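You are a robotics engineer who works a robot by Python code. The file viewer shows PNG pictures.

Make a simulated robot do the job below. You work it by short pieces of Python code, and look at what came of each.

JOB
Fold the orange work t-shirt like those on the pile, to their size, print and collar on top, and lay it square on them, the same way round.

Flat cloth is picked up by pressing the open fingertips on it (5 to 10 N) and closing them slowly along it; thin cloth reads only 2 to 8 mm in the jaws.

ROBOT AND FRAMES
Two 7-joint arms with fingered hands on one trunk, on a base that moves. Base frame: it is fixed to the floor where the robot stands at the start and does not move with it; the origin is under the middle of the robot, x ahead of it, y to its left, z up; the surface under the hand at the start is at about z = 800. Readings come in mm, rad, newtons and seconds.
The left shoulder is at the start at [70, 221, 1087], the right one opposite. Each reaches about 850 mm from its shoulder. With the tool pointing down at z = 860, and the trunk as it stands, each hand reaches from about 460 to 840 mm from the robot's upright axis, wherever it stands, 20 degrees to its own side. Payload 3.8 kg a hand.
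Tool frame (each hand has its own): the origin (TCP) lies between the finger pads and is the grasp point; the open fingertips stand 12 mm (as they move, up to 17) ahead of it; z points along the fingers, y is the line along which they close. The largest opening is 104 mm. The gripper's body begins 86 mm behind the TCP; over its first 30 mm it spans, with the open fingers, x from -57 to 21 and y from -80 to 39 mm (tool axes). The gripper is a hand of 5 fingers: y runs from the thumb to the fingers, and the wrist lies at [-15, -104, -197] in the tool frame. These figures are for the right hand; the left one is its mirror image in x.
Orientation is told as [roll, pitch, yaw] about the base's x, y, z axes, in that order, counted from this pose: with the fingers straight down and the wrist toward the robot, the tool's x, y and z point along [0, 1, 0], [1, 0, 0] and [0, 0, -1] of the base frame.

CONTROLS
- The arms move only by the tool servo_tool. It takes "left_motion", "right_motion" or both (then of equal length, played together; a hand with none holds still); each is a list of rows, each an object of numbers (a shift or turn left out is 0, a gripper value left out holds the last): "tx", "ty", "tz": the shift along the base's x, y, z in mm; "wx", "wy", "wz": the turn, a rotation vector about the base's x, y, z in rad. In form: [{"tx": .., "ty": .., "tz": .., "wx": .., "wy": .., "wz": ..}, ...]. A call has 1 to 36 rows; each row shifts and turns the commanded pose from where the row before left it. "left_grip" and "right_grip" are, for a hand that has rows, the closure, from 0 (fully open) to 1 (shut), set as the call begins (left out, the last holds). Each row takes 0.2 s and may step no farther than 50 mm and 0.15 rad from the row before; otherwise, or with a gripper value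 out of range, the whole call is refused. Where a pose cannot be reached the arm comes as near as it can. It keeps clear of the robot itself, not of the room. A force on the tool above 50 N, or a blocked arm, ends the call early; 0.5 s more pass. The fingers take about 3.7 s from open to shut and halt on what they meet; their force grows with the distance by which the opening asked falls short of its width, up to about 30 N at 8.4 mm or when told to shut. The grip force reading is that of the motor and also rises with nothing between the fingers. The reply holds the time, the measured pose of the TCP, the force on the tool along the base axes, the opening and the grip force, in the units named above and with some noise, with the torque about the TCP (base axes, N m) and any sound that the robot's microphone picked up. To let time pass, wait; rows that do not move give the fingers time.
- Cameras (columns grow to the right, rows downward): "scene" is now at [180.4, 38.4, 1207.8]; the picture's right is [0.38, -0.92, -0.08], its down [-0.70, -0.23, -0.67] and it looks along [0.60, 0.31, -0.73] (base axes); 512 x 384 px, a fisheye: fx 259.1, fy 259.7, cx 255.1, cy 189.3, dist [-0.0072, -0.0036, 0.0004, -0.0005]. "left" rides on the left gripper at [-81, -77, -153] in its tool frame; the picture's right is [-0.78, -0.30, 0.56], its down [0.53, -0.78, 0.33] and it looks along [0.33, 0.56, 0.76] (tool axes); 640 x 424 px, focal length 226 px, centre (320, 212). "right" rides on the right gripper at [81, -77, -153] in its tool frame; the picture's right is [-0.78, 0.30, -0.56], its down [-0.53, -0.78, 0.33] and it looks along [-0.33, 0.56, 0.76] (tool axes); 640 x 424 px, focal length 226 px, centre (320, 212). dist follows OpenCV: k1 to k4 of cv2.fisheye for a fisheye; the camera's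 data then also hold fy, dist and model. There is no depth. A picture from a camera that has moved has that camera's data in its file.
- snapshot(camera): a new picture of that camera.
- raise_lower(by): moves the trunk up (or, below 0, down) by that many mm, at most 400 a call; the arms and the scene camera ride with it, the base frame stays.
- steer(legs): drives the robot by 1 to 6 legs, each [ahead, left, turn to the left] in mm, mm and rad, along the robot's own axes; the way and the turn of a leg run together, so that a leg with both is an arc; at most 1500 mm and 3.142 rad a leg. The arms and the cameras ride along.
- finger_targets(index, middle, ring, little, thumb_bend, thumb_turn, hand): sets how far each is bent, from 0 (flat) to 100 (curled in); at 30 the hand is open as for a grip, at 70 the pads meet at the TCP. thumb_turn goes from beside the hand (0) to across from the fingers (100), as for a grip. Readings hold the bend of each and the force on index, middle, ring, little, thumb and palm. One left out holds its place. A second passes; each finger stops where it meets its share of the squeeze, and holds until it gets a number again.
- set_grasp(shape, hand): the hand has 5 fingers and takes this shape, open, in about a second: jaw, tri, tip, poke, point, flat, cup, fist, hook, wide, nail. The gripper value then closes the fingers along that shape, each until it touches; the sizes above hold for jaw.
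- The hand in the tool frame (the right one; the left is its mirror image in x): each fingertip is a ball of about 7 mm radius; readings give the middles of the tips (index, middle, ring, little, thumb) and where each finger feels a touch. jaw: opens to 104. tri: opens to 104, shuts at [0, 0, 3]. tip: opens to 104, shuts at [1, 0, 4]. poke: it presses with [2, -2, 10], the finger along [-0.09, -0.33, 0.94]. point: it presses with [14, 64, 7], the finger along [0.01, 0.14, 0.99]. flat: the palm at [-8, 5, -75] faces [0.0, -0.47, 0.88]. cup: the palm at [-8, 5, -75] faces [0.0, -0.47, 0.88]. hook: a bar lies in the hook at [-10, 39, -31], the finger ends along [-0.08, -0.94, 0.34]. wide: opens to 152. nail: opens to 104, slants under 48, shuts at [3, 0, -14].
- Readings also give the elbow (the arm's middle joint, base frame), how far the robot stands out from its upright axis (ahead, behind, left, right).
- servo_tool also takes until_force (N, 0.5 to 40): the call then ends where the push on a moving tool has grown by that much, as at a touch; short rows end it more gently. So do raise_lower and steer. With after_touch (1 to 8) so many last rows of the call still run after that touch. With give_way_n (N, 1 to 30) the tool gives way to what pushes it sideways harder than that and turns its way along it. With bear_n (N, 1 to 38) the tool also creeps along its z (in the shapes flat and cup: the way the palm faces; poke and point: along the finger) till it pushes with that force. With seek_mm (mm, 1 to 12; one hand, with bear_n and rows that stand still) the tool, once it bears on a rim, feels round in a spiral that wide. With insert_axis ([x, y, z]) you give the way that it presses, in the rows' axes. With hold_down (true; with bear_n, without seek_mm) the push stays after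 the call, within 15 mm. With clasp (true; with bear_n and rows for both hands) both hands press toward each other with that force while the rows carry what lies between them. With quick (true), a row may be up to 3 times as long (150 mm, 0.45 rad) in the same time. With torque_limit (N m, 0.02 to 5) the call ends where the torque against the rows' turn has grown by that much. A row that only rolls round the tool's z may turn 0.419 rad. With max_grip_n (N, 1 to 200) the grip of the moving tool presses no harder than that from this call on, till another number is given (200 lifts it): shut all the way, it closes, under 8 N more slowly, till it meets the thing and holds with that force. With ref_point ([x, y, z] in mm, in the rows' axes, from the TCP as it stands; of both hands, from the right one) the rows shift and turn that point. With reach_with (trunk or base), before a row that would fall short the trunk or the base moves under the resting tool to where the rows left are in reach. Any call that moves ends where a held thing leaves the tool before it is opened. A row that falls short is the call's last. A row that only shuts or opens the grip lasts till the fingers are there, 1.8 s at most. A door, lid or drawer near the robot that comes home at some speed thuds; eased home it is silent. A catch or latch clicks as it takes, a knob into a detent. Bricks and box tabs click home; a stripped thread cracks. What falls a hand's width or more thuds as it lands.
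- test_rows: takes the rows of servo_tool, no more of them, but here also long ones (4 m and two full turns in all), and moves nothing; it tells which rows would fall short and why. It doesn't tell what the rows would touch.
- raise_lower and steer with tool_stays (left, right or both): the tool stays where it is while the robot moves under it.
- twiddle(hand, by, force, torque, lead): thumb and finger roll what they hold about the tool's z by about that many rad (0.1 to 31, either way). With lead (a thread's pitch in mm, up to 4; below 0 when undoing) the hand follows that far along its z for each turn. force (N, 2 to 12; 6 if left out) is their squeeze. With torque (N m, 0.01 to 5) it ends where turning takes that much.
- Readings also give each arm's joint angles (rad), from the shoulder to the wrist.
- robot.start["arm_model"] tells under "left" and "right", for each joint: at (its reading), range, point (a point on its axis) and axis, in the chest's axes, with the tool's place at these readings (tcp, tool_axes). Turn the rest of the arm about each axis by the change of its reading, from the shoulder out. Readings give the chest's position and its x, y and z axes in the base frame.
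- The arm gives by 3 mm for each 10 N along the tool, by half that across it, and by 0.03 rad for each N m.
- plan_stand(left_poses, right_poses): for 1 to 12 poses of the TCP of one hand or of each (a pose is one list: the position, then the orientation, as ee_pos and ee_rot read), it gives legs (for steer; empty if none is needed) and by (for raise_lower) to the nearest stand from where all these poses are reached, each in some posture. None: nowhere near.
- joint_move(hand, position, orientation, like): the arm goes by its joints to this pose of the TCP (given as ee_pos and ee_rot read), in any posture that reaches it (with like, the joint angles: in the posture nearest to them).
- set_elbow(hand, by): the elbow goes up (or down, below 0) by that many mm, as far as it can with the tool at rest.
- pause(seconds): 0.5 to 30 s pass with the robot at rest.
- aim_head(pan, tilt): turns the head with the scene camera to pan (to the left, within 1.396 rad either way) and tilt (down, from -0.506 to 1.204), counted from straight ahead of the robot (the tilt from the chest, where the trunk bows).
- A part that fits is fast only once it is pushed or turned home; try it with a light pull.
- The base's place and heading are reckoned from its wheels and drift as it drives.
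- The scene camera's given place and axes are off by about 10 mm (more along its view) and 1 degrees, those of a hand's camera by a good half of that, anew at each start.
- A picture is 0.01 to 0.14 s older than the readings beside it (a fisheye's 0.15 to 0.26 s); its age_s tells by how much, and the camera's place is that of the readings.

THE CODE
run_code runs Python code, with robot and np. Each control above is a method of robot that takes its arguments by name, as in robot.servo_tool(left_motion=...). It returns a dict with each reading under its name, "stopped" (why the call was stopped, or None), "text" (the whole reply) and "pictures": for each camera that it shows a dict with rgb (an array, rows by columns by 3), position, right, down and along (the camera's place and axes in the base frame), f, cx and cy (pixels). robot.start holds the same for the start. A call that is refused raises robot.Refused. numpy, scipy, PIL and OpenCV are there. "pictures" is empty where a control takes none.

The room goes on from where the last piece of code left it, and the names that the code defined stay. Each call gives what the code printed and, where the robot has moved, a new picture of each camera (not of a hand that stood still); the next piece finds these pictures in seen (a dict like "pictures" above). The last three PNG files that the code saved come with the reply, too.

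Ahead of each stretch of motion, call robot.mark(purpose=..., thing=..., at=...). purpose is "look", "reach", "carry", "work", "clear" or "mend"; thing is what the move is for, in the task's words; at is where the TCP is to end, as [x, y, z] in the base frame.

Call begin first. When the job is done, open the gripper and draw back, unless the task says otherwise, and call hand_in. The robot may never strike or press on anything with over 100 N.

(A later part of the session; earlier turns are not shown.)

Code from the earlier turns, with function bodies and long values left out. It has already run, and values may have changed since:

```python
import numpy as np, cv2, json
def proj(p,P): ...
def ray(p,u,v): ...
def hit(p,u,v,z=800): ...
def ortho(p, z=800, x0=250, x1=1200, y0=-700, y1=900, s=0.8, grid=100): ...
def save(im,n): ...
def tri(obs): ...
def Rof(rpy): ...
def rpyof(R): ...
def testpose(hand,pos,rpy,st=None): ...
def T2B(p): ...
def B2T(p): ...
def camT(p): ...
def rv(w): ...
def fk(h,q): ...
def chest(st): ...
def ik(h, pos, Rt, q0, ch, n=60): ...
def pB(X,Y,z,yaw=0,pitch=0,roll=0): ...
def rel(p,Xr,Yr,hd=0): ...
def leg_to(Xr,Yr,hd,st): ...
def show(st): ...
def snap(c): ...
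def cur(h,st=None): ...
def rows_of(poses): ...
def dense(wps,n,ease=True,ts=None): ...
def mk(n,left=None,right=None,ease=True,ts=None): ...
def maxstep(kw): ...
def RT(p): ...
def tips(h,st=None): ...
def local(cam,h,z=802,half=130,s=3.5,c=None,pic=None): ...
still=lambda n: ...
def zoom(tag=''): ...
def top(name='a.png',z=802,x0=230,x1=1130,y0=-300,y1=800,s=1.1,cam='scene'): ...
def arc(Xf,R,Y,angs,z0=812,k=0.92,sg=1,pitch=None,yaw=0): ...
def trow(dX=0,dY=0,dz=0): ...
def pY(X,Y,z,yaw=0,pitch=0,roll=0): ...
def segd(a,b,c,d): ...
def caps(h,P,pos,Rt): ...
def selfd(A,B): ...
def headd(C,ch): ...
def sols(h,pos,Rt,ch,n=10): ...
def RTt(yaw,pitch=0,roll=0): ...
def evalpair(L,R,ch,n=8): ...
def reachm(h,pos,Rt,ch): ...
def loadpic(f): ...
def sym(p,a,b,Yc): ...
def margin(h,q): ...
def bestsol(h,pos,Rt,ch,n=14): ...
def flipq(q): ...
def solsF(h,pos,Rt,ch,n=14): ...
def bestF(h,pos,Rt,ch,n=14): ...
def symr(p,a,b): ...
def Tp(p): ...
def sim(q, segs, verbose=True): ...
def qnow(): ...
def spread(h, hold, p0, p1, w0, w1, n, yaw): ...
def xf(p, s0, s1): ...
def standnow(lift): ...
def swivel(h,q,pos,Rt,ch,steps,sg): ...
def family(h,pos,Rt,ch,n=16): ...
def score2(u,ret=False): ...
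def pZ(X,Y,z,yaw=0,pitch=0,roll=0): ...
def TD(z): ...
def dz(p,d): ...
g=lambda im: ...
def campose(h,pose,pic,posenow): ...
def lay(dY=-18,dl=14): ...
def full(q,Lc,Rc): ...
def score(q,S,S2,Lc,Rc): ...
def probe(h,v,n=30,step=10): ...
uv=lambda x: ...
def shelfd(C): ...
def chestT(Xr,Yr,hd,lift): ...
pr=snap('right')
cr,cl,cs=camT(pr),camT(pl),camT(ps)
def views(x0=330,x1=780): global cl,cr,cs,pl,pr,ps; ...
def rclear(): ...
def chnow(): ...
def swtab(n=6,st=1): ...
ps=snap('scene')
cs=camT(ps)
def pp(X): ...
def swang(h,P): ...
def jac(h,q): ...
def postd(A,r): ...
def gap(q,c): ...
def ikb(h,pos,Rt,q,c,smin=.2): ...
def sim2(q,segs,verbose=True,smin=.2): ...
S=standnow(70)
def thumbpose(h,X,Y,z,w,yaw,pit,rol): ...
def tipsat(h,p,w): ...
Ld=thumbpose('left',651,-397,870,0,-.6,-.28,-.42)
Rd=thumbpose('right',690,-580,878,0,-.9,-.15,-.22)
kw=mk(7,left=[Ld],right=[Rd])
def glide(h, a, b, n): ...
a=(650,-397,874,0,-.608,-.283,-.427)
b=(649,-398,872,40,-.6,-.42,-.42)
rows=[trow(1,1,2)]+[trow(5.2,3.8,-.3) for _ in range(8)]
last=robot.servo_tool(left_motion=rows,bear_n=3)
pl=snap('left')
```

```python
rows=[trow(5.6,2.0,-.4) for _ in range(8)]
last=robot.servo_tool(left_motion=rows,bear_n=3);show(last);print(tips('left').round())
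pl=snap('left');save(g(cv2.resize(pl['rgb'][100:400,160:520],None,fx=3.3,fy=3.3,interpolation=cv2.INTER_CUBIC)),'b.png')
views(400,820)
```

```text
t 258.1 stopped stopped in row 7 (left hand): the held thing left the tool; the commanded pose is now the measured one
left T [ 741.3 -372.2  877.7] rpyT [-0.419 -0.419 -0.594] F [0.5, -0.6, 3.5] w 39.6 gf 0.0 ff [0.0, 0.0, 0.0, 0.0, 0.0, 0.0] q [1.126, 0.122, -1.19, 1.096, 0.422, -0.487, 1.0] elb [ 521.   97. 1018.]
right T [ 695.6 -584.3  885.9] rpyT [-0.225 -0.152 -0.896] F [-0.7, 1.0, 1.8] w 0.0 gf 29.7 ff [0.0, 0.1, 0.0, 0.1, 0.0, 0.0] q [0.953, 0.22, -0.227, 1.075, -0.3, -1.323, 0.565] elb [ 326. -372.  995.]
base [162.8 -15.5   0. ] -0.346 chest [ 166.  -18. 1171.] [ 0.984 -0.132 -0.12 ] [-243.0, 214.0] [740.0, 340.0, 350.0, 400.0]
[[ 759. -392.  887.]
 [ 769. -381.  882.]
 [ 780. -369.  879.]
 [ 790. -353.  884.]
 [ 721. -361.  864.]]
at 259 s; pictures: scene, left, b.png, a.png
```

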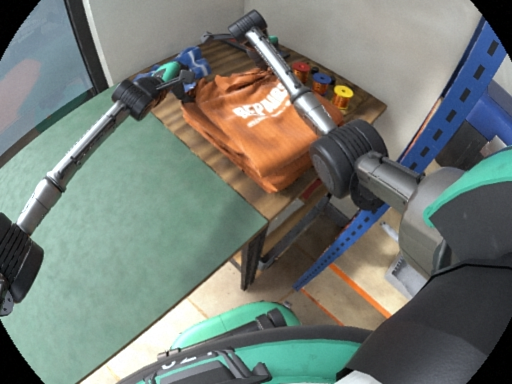

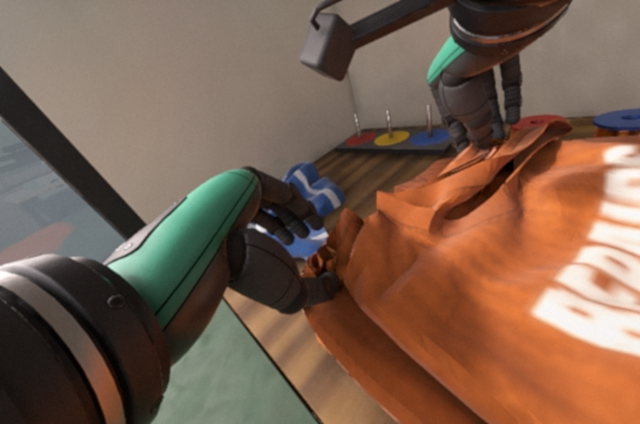

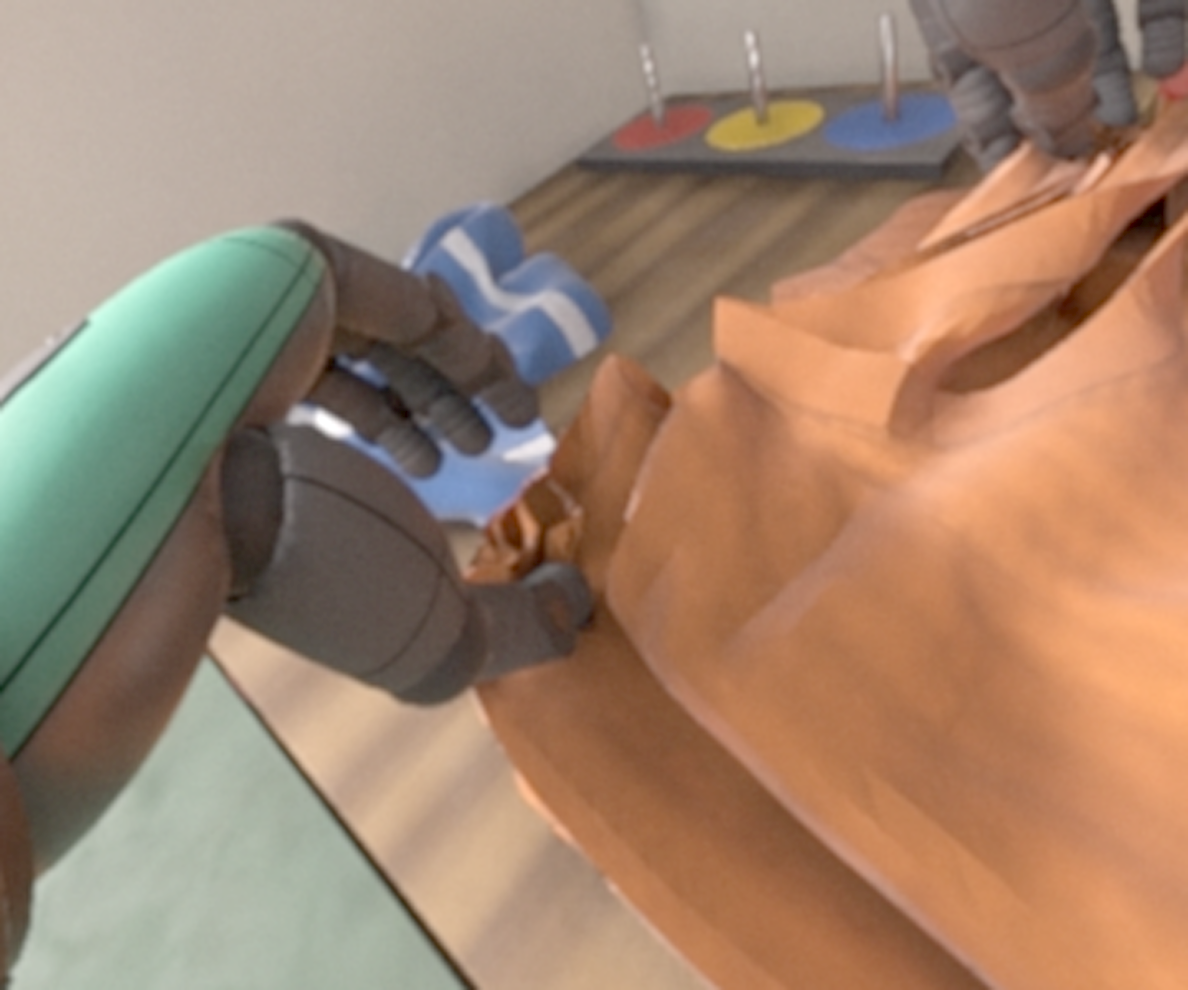

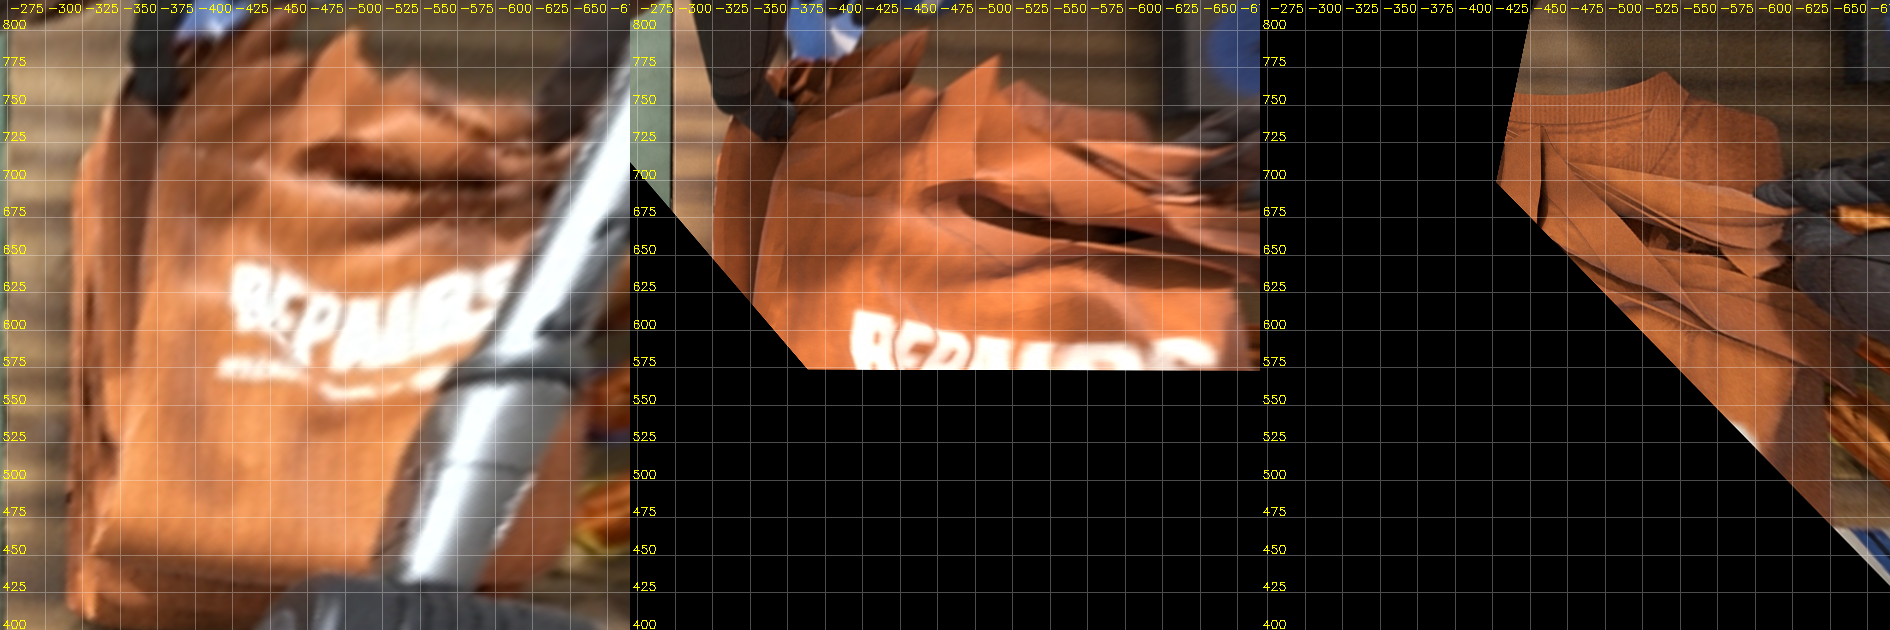

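```python
save(g(cv2.resize(pr['rgb'][200:424,100:440],None,fx=4,fy=4,interpolation=cv2.INTER_CUBIC)),'a.png')
save(g(cv2.resize(pl['rgb'][80:260,370:640],None,fx=5,fy=5,interpolation=cv2.INTER_CUBIC)),'b.png')
save(g(cv2.resize(ps['rgb'][40:200,170:370],None,fx=6,fy=6,interpolation=cv2.INTER_CUBIC)),'c.png')
print(cl['position'].round(),cr['position'].round(),cs['position'].round())
```

```text
[ 618. -304. 1006.] [ 724. -438. 1003.] [ 266.  -94. 1273.]
at 259 s; pictures: a.png, b.png, c.png
```

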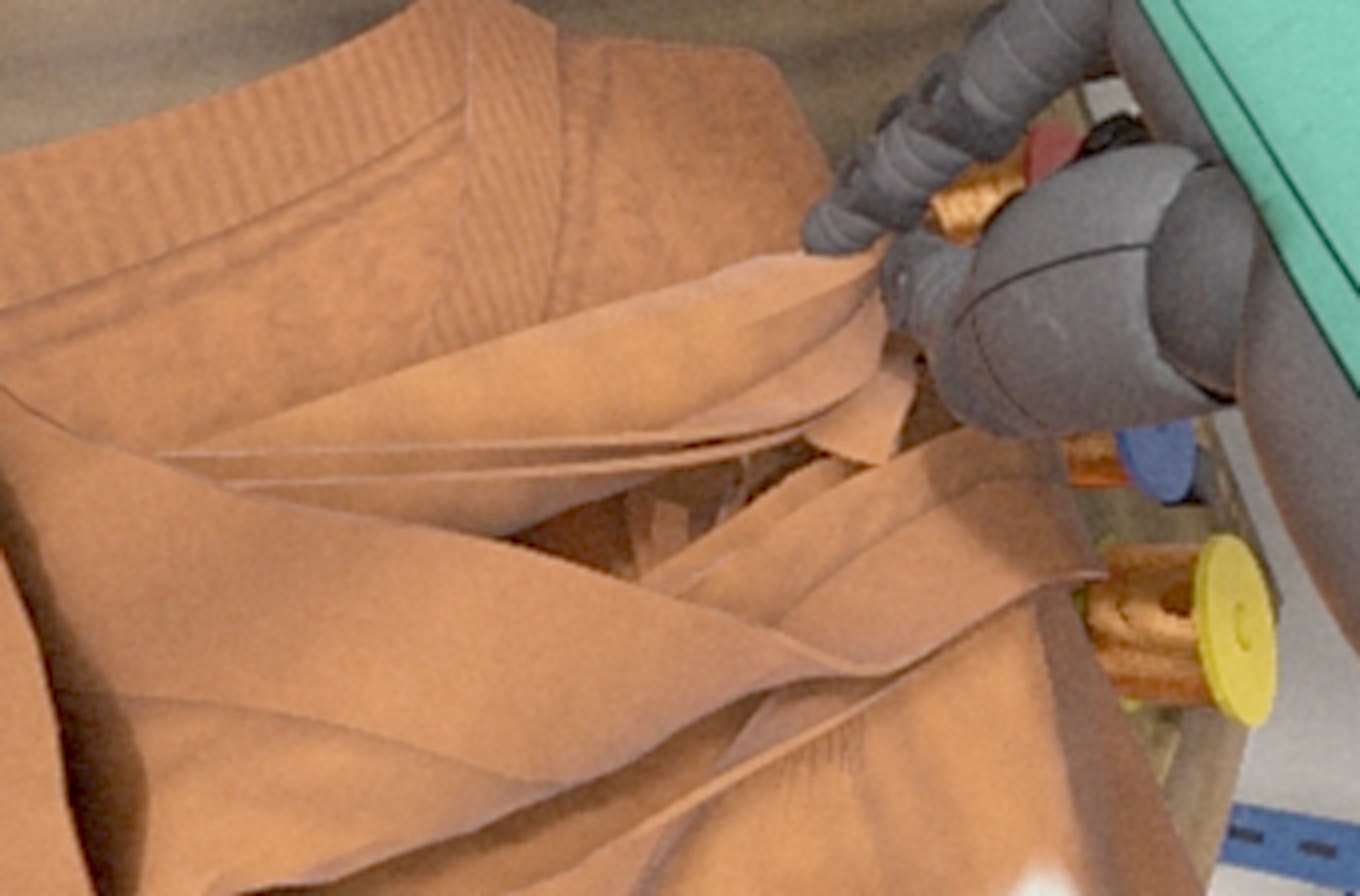

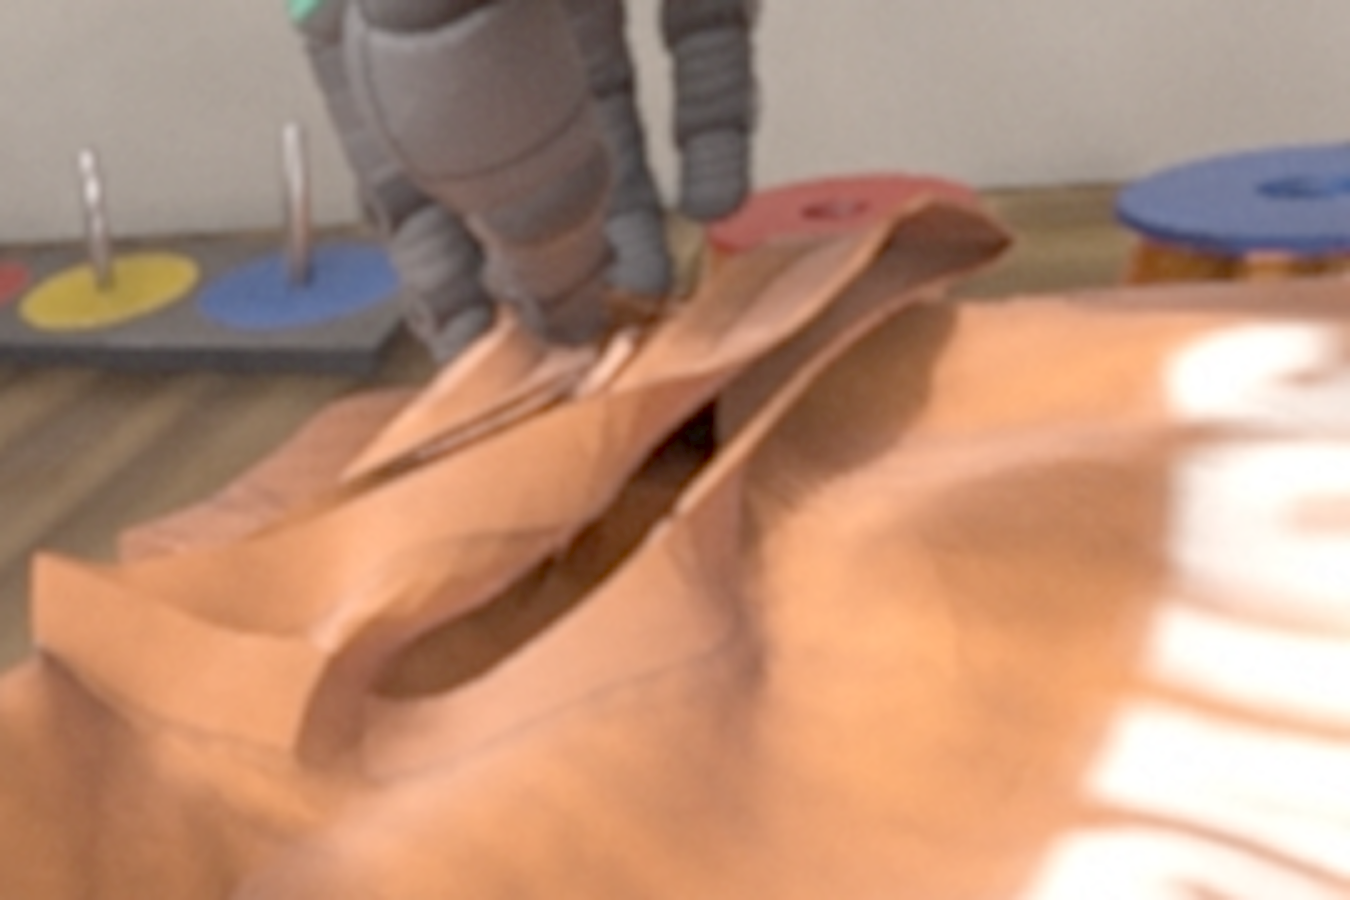

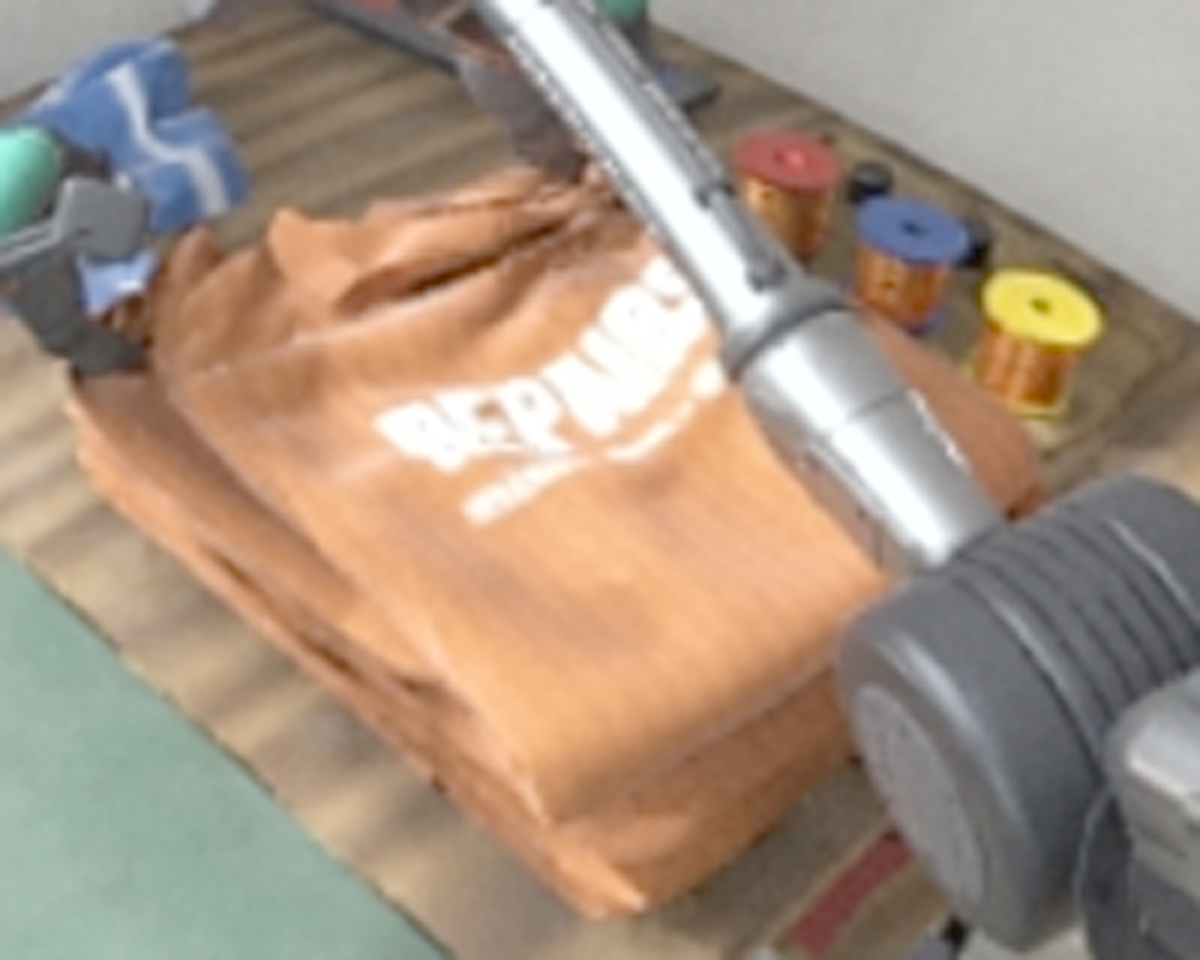

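```python
print('tip',tri([(cr,376,344),(cl,572,128)]))
print('rib/shoulder',tri([(cr,100+1065/4,200+485/4),(cl,370+860/5,80+225/5)]))
for o in [(-.95,-.28,-.25),(-1.05,-.28,-.3),(-1.1,-.25,-.3),(-1.15,-.3,-.25)]:
    Ra_=thumbpose('right',662,-590,897,35,*o);Rb_=thumbpose('right',662,-590,882,35,*o);Re=thumbpose('right',738,-590,870,35,*o);Lk=cur('left')
    q,W=sim2(qnow(),[(S,S,dense([Lk,Lk],3),dense([cur('right'),Ra_,Rb_],3)),(S,S,dense([Lk,Lk],4),dense([Rb_,Re],4))],False,smin=.25)
    print(o,[(round(float(w['mg']),2),round(w['err']),round(w['self']),G) for w,G in W],q['right'].round(2));print(tipsat('right',Rb_,35).round().tolist())
```

```text
tip (array([ 620.3, -579.2,  901.1]), [array([-5.5, -0.5]), array([ 3.9, -4.9])])
rib/shoulder (array([ 639.7, -577.4,  903.7]), [array([-3.4, -0.4]), array([ 2.2, -2.8])])
(-0.95, -0.28, -0.25) [(0.52, 0, 66, [37, 22, 18, 19]), (0.45, 0, 62, [19, 28, 46, 62, 75])] [ 1.25  0.12 -0.32  0.49 -0.49 -1.04  0.83]
[[695.0, -626.0, 893.0], [681.0, -635.0, 897.0], [668.0, -642.0, 905.0], [656.0, -645.0, 922.0], [662.0, -590.0, 882.0]]
(-1.05, -0.28, -0.3) [(0.52, 0, 66, [37, 30, 32, 32]), (0.32, 15, 55, [32, 45, 61, 80, 85])] [ 1.32  0.08 -0.34  0.36 -0.57 -1.09  0.94]
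[[691.0, -629.0, 893.0], [676.0, -636.0, 898.0], [663.0, -642.0, 906.0], [652.0, -643.0, 924.0], [662.0, -590.0, 882.0]]
(-1.1, -0.25, -0.3) [(0.52, 0, 66, [37, 35, 41, 40]), (0.16, 29, 57, [40, 53, 69, 90, 82])] [ 1.27  0.09 -0.3   0.46 -0.57 -1.17  0.92]
[[689.0, -631.0, 892.0], [674.0, -637.0, 896.0], [660.0, -643.0, 905.0], [650.0, -644.0, 923.0], [662.0, -590.0, 882.0]]
(-1.15, -0.3, -0.25) [(0.52, 0, 66, [37, 32, 37, 37]), (0.32, 18, 53, [37, 49, 65, 85, 86])] [ 1.32  0.07 -0.32  0.36 -0.61 -1.13  1.04]
[[687.0, -632.0, 894.0], [671.0, -637.0, 898.0], [657.0, -642.0, 906.0], [645.0, -642.0, 923.0], [662.0, -590.0, 882.0]]
at 259 s; pictures: none, as the robot has not moved
```

```python
robot.mark(purpose='work',thing='turned-back right shoulder of the t-shirt (stroke it flat)',at=[float(v) for v in T2B([752,-608,878])])
st=cur('right');pos,Rt=Tp(st);t0=pos+Rt@np.array([0,-7.5,2.8]);print(t0.round(1))
a=(*t0,0,-.896,-.152,-.225);b=(t0[0]-4,t0[1]-4,t0[2]+5,35,-1.02,-.26,-.28)
last=robot.servo_tool(right_motion=glide('right',a,b,7),right_grip=1-35/104);show(last);print(tips('right').round(),'gap',gap(last['right_joint angles'],chnow()))
views(400,820)
save(g(cv2.resize(pr['rgb'][200:424,100:440],None,fx=4,fy=4,interpolation=cv2.INTER_CUBIC)),'b.png')
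save(g(cv2.resize(pl['rgb'][80:260,370:640],None,fx=5,fy=5,interpolation=cv2.INTER_CUBIC)),'c.png')
```

```text
[ 690.7 -579.2  882.1]
t 261.4 stopped None
left T [ 741.6 -372.2  879.1] rpyT [-0.42  -0.419 -0.592] F [1.0, -1.0, 4.6] w 41.4 gf 0.1 ff [0.1, 0.1, 0.0, 0.1, 0.1, 0.1] q [1.127, 0.122, -1.19, 1.098, 0.424, -0.487, 1.0] elb [ 521.   97. 1019.]
right T [ 699.8 -602.7  895.1] rpyT [-0.278 -0.257 -1.023] F [-1.0, 1.5, 0.9] w 38.1 gf 0.1 ff [0.0, 0.1, 0.0, 0.0, 0.0, 0.0] q [1.023, 0.195, -0.284, 0.942, -0.464, -1.318, 0.738] elb [ 340. -368. 1010.]
base [162.8 -15.5   0. ] -0.346 chest [ 166.  -18. 1171.] [ 0.984 -0.132 -0.12 ] [-243.0, 214.0] [750.0, 340.0, 350.0, 420.0]
[[ 717. -622.  896.]
 [ 702. -629.  900.]
 [ 688. -635.  909.]
 [ 678. -640.  925.]
 [ 686. -578.  885.]] gap 48.92469896849665
at 262 s; pictures: scene, right, a.png, b.png, c.png
```

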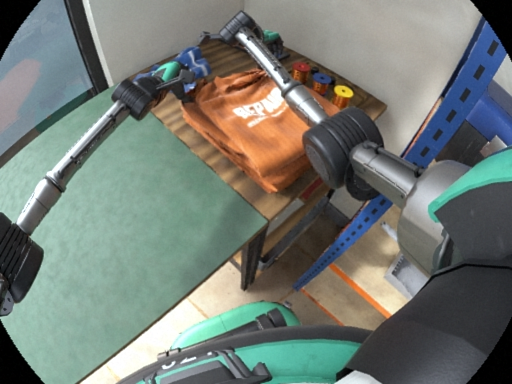

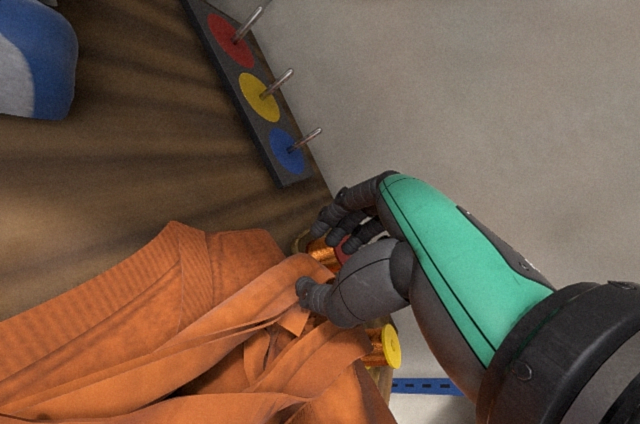

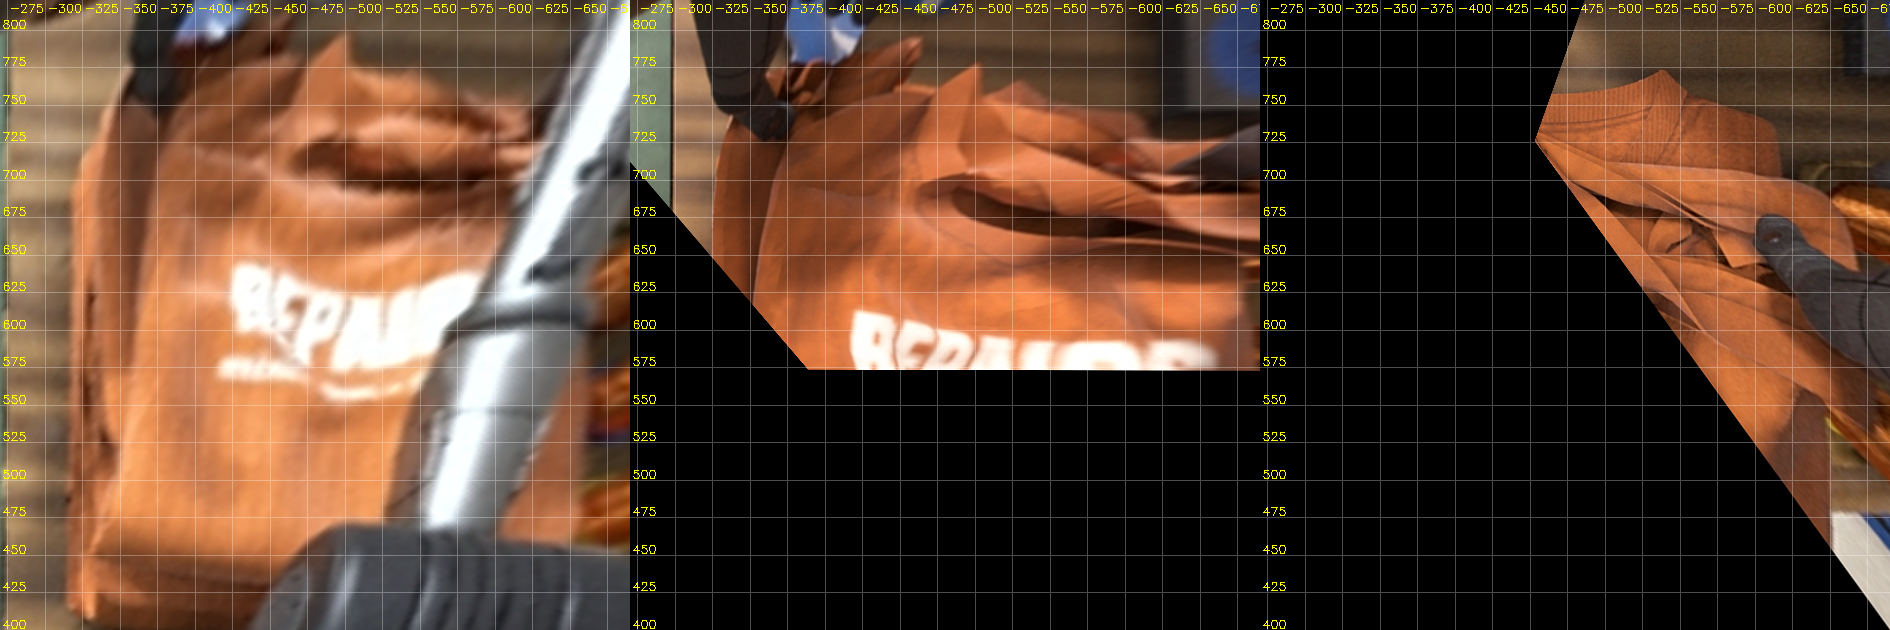

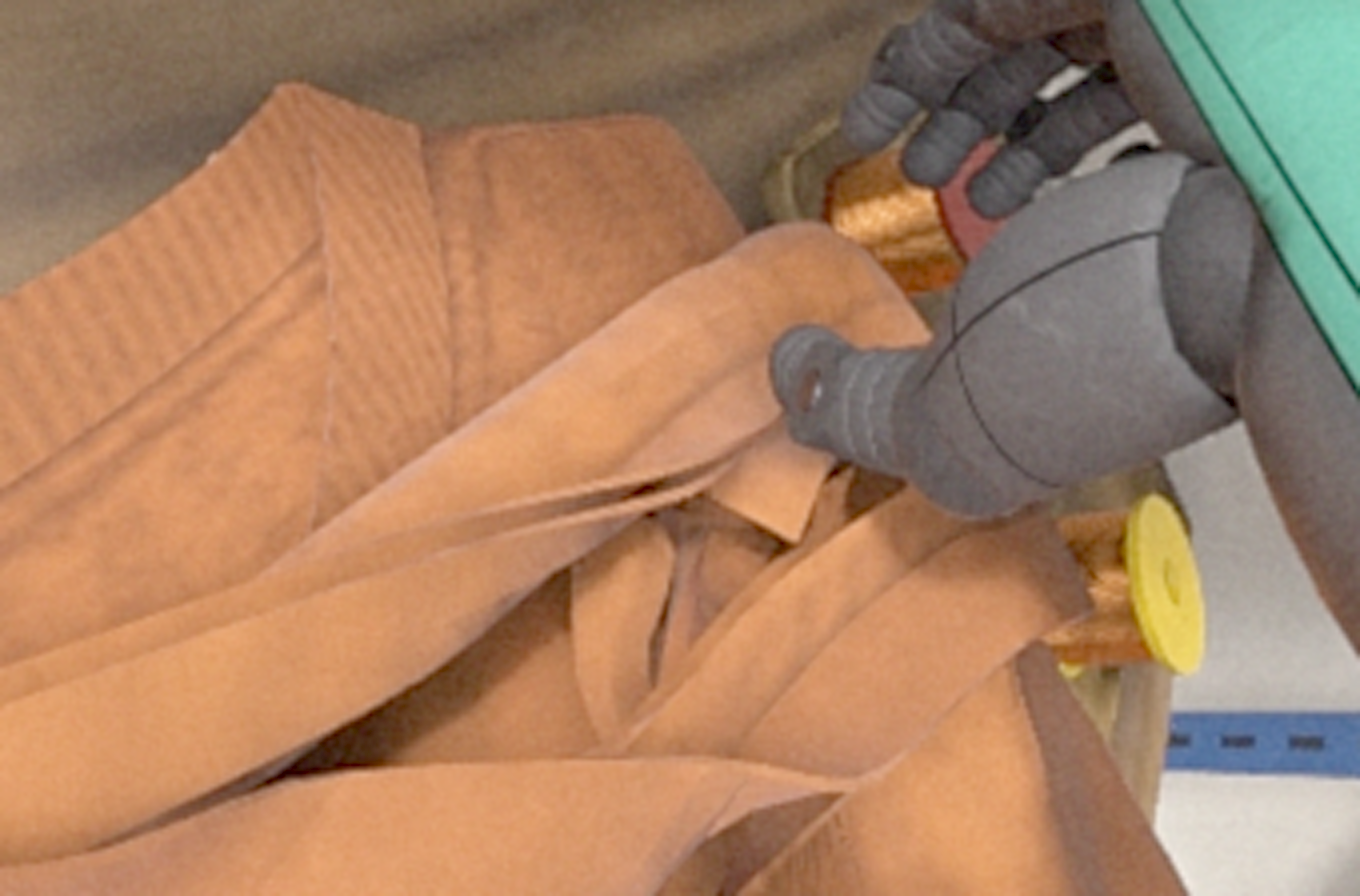

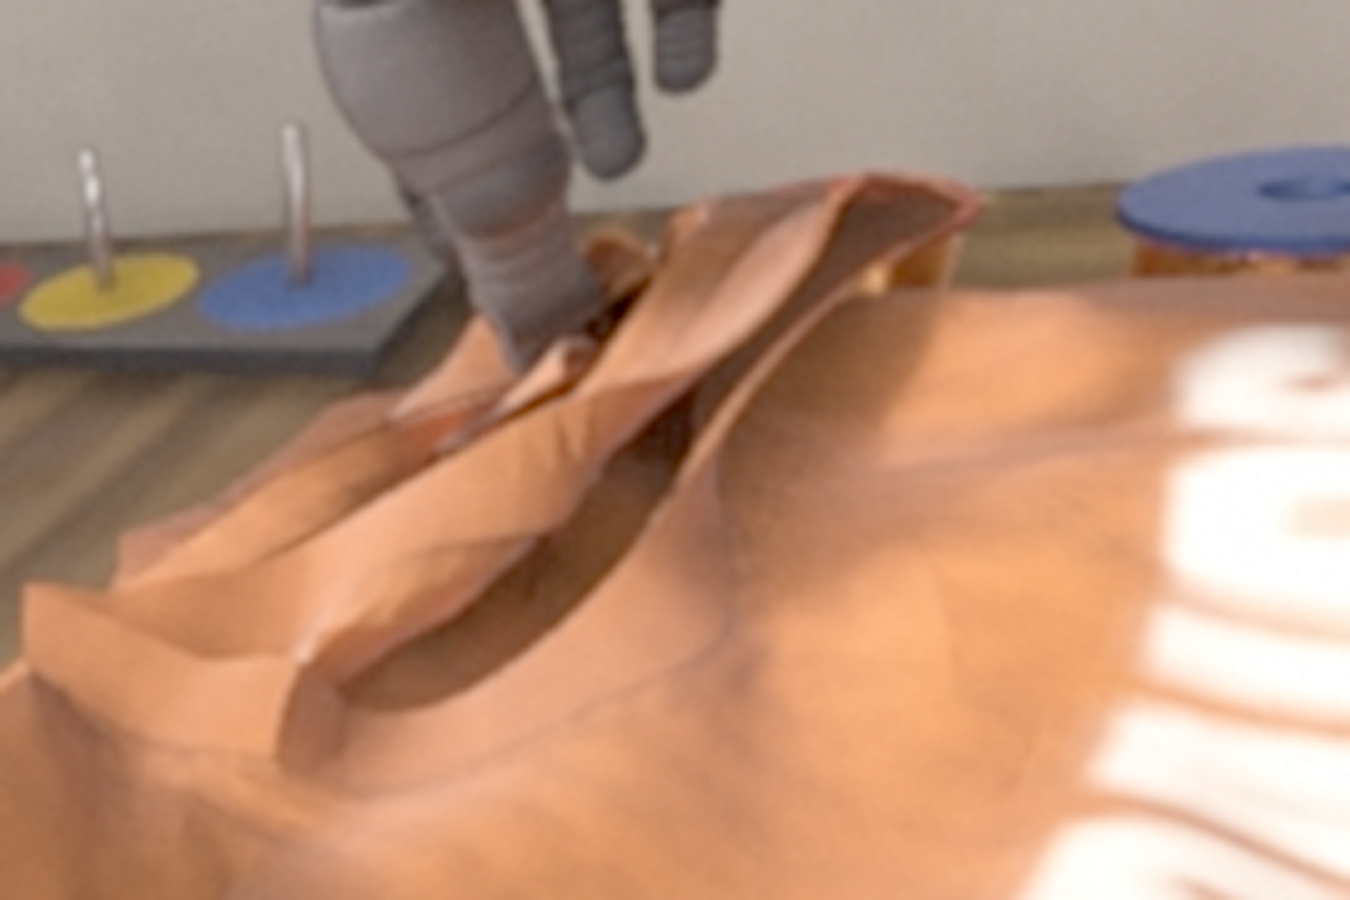

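```python
st=cur('right');pos,Rt=Tp(st);t0=pos+Rt@np.array([0,-25,2.8]);print(t0.round(1))
a=(t0[0],t0[1]-2,t0[2]-4,35,-1.02,-.26,-.28);b=(t0[0]+52,t0[1]-3,t0[2]-11,35,-.9,-.3,-.2)
Lk=cur('left');q,W=sim2(qnow(),[(S,S,dense([Lk,Lk],4),dense([thumbpose('right',*a),thumbpose('right',*b)],4))],smin=.25)
P=[cur('right'),thumbpose('right',*a),thumbpose('right',*a)]+[thumbpose('right',*(np.array(a)+(np.array(b)-np.array(a))*i/10)) for i in range(1,11)]
rows=rows_of(P);print(robot.test_rows(right_motion=rows)['text'][:60])
last=robot.servo_tool(right_motion=rows,bear_n=3);show(last);print(tips('right').round(),'gap',gap(last['right_joint angles'],chnow()))
views(400,820)
save(g(cv2.resize(pr['rgb'][200:424,100:440],None,fx=4,fy=4,interpolation=cv2.INTER_CUBIC)),'b.png')
save(g(cv2.resize(pl['rgb'][80:280,330:640],None,fx=4.4,fy=4.4,interpolation=cv2.INTER_CUBIC)),'c.png')
```

```text
[ 686.9 -583.1  886.1]
{'mg': 0.52, 'err': 0.06, 'self': 60.28} [49, 51, 56, 59, 62] 
   L [ 1.14  0.12 -1.19  1.1   0.42 -0.49  1.  ] [ 521.   98. 1016.]  R [ 1.14  0.16 -0.29  0.71 -0.42 -1.05  0.75] [ 361. -364. 1033.]
every row is in reach
right fingertips at the last pose, as 
t 265.4 stopped None
left T [ 741.3 -372.1  878.9] rpyT [-0.418 -0.417 -0.594] F [-0.2, 0.0, 4.4] w 41.7 gf 0.1 ff [0.0, 0.0, 0.0, 0.0, 0.0, 0.0] q [1.127, 0.124, -1.192, 1.098, 0.426, -0.489, 1.0] elb [ 521.   97. 1019.]
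right T [ 753.2 -606.2  880.9] rpyT [-0.203 -0.303 -0.899] F [-1.3, 1.0, 0.9] w 36.6 gf 0.2 ff [0.1, 0.0, 0.0, 0.1, 0.7, 0.0] q [1.14, 0.155, -0.297, 0.667, -0.438, -1.021, 0.768] elb [ 362. -363. 1038.]
base [162.8 -15.5   0. ] -0.346 chest [ 166.  -18. 1171.] [ 0.984 -0.132 -0.12 ] [-243.0, 214.0] [800.0, 340.0, 350.0, 400.0]
[[ 773. -623.  884.]
 [ 759. -632.  886.]
 [ 745. -640.  893.]
 [ 735. -646.  909.]
 [ 737. -589.  871.]] gap 62.669634093842234
at 266 s; pictures: scene, right, a.png, b.png, c.png
```

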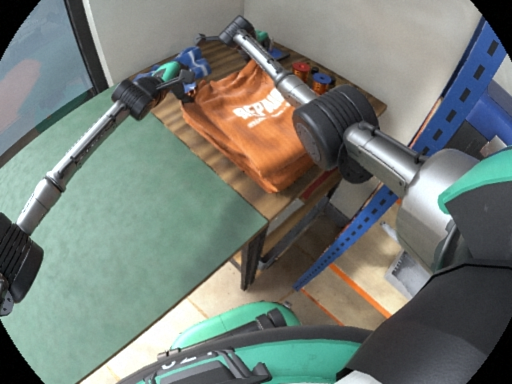

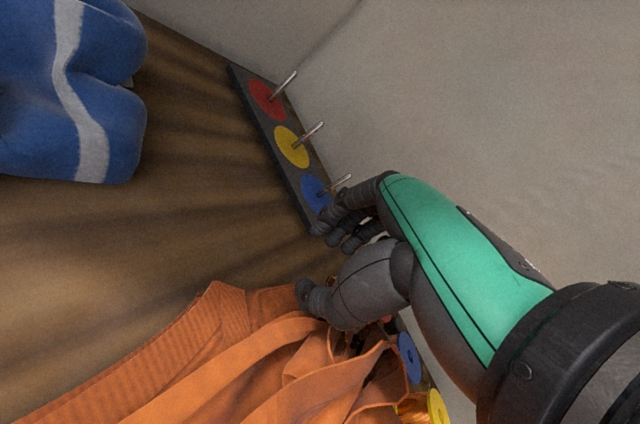

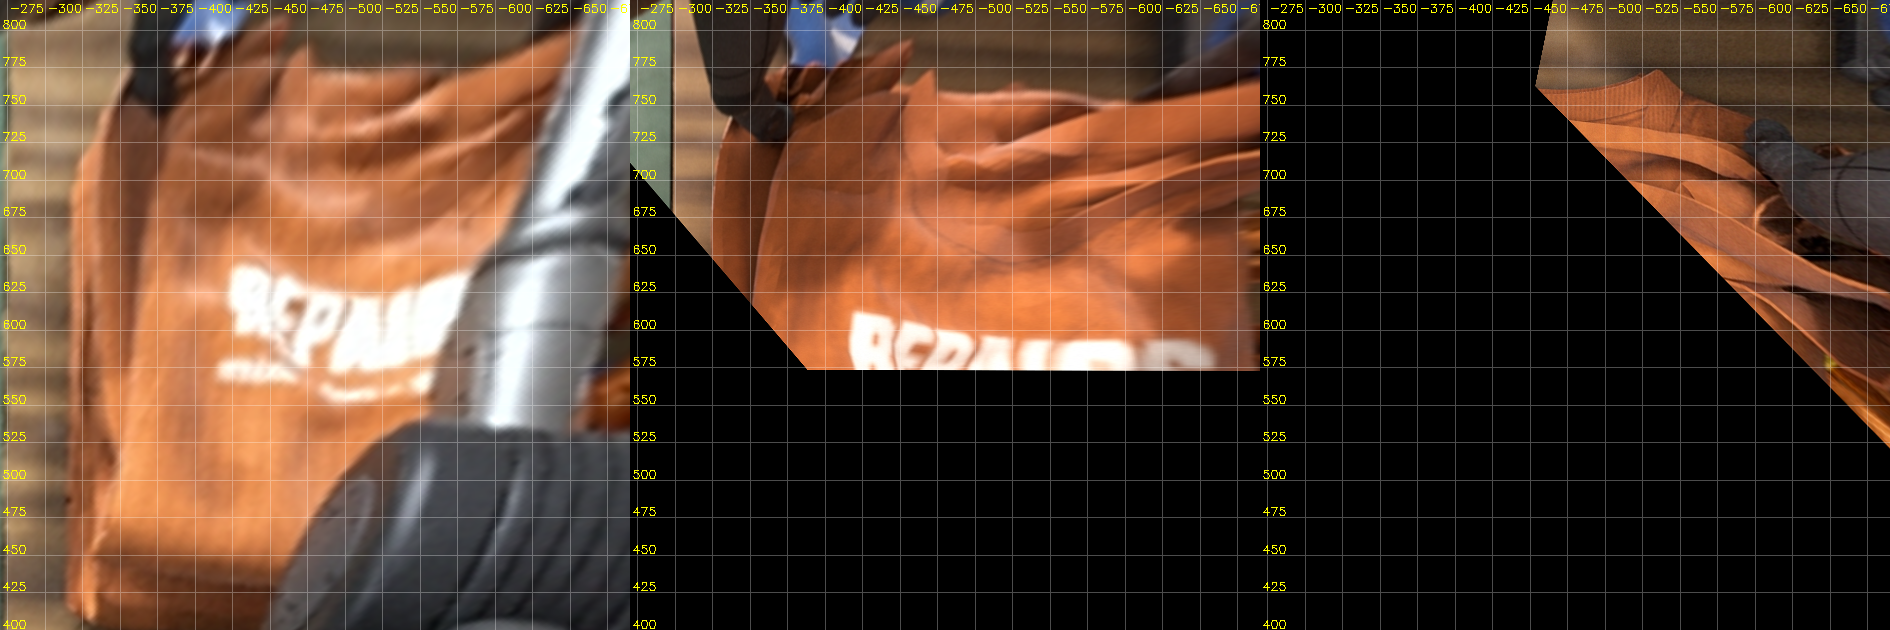

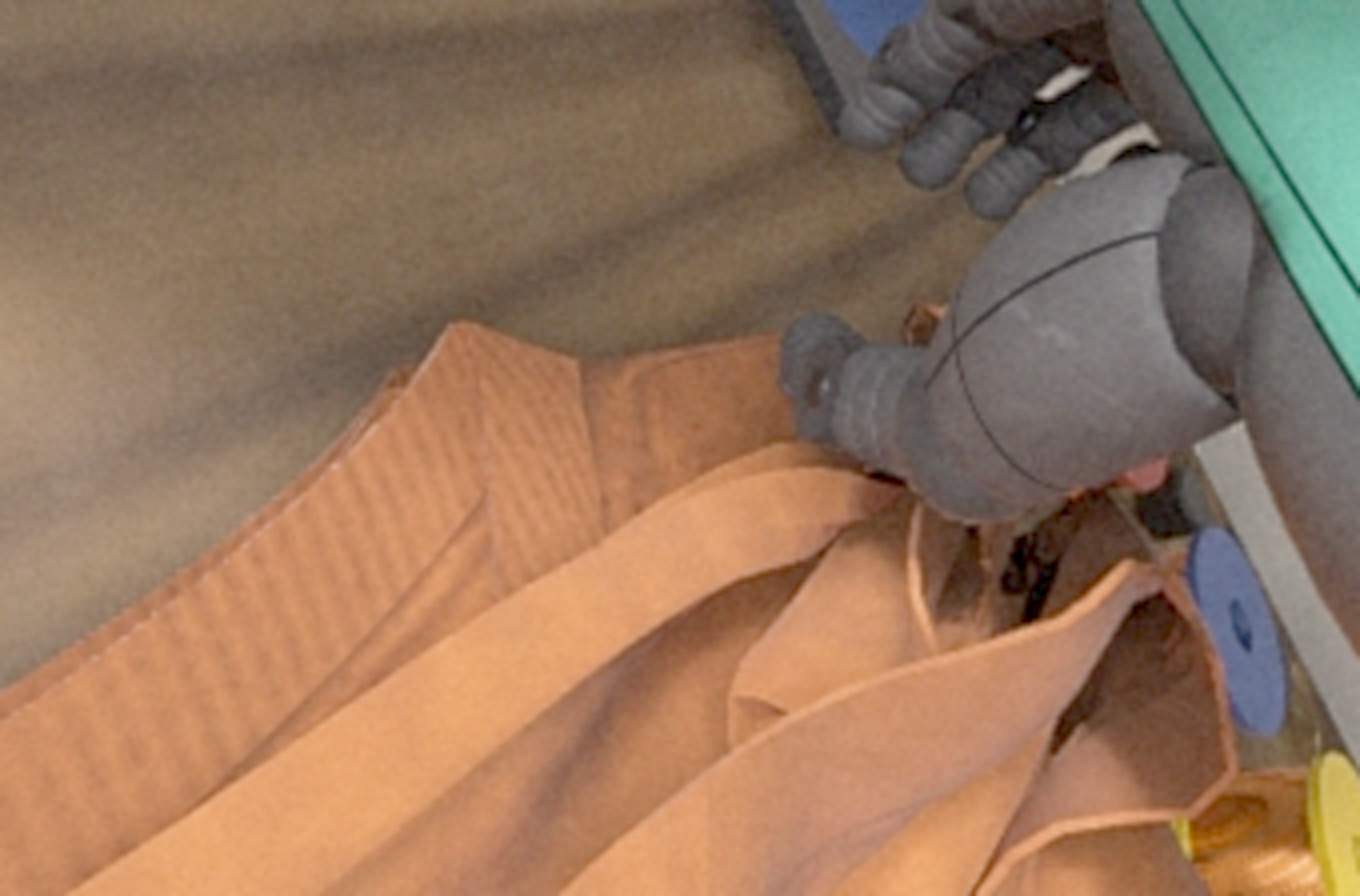

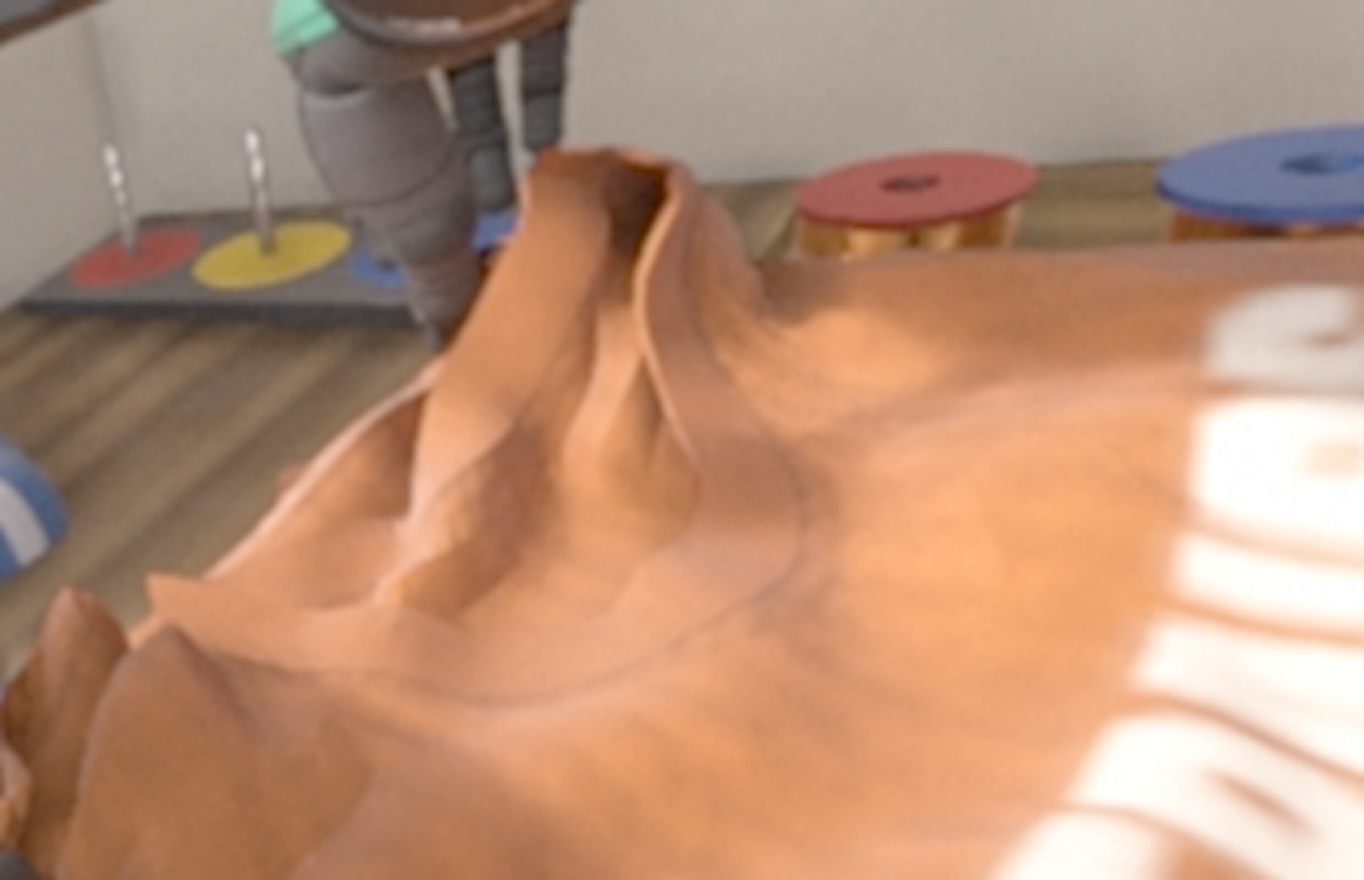

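```python
show(last)
pr=snap('right');pl=snap('left');ps=snap('scene');cr,cl,cs=camT(pr),camT(pl),camT(ps)
for nm,a,b in (('rimfar',(383,341),(330+545/4.4,80+152/4.4)),('tip',(100+1178/4,200+578/4),(330+610/4.4,80+150/4.4)),('rimnear',(407,395),(330+678/4.4,80+170/4.4))):
    print(nm,tri([(cr,*a),(cl,*b)]))
print('left neck tip',tri([(cl,330+150/4.4,80+578/4.4),(cs,*proj(cs,np.array([788,-470,846.])))]))
print('R top-left',tri([(cl,*proj(cl,np.array([613,-420,846.]))),(cs,*proj(cs,np.array([641,-424,846.])))]))
save(g(cv2.resize(ps['rgb'][40:200,170:370],None,fx=6,fy=6,interpolation=cv2.INTER_CUBIC)),'c.png')
Lk=cur('left')
for o in [(-1.05,-.25,-.3),(-1.15,-.25,-.3)]:
    W_=[cur('right'),thumbpose('right',728,-586,915,35,-.95,-.28,-.22),thumbpose('right',690,-580,942,35,-1.02,-.26,-.27),thumbpose('right',648,-575,915,35,*o),thumbpose('right',645,-575,890,35,*o),thumbpose('right',735,-575,876,35,-.9,-.3,-.2)]
    q,W=sim2(qnow(),[(S,S,dense([Lk,Lk],10),dense(W_,10,False))],smin=.25)
    print(tipsat('right',W_[-2],35).round().tolist())
```

```text
t 265.4 stopped None
left T [ 741.3 -372.1  878.9] rpyT [-0.418 -0.417 -0.594] F [-0.2, 0.0, 4.4] w 41.7 gf 0.1 ff [0.0, 0.0, 0.0, 0.0, 0.0, 0.0] q [1.127, 0.124, -1.192, 1.098, 0.426, -0.489, 1.0] elb [ 521.   97. 1019.]
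right T [ 753.2 -606.2  880.9] rpyT [-0.203 -0.303 -0.899] F [-1.3, 1.0, 0.9] w 36.6 gf 0.2 ff [0.1, 0.0, 0.0, 0.1, 0.7, 0.0] q [1.14, 0.155, -0.297, 0.667, -0.438, -1.021, 0.768] elb [ 362. -363. 1038.]
base [162.8 -15.5   0. ] -0.346 chest [ 166.  -18. 1171.] [ 0.984 -0.132 -0.12 ] [-243.0, 214.0] [800.0, 340.0, 350.0, 400.0]
rimfar (array([ 704.8, -554.5,  923.9]), [array([-0.2,  0.1]), array([ 0.1, -0.1])])
tip (array([ 694.8, -565.7,  921.2]), [array([-3. ,  0.7]), array([ 0.7, -1.9])])
rimnear (array([ 677.8, -551.5,  921.2]), [array([-4.2,  0.8]), array([ 1. , -2.5])])
left neck tip (array([ 736.9, -432.3,  885.1]), [array([-0.3, -2.7]), array([-0.2,  0.9])])
R top-left (array([ 613.9, -399.3,  876.4]), [array([ 0.7, -1.8]), array([-0.3,  0.3])])
{'mg': 0.51, 'err': 0.23, 'self': 50.87} [63, 63, 62, 58, 52, 38, 28, 26, 26, 29, 60] 
   L [ 1.14  0.12 -1.19  1.1   0.42 -0.5   1.  ] [ 522.   98. 1017.]  R [ 1.09  0.17 -0.3   0.8  -0.42 -1.1   0.74] [ 355. -363. 1022.]
[[674.0, -614.0, 900.0], [659.0, -622.0, 904.0], [646.0, -628.0, 913.0], [635.0, -629.0, 931.0], [645.0, -575.0, 890.0]]
{'mg': 0.46, 'err': 0.22, 'self': 50.87} [63, 63, 62, 58, 52, 43, 39, 36, 35, 34, 60] 
   L [ 1.14  0.12 -1.19  1.1   0.42 -0.5   1.  ] [ 522.   98. 1017.]  R [ 1.09  0.17 -0.3   0.8  -0.41 -1.1   0.75] [ 355. -363. 1022.]
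[[670.0, -617.0, 900.0], [654.0, -623.0, 904.0], [641.0, -628.0, 913.0], [630.0, -628.0, 931.0], [645.0, -575.0, 890.0]]
at 266 s; pictures: c.png
```

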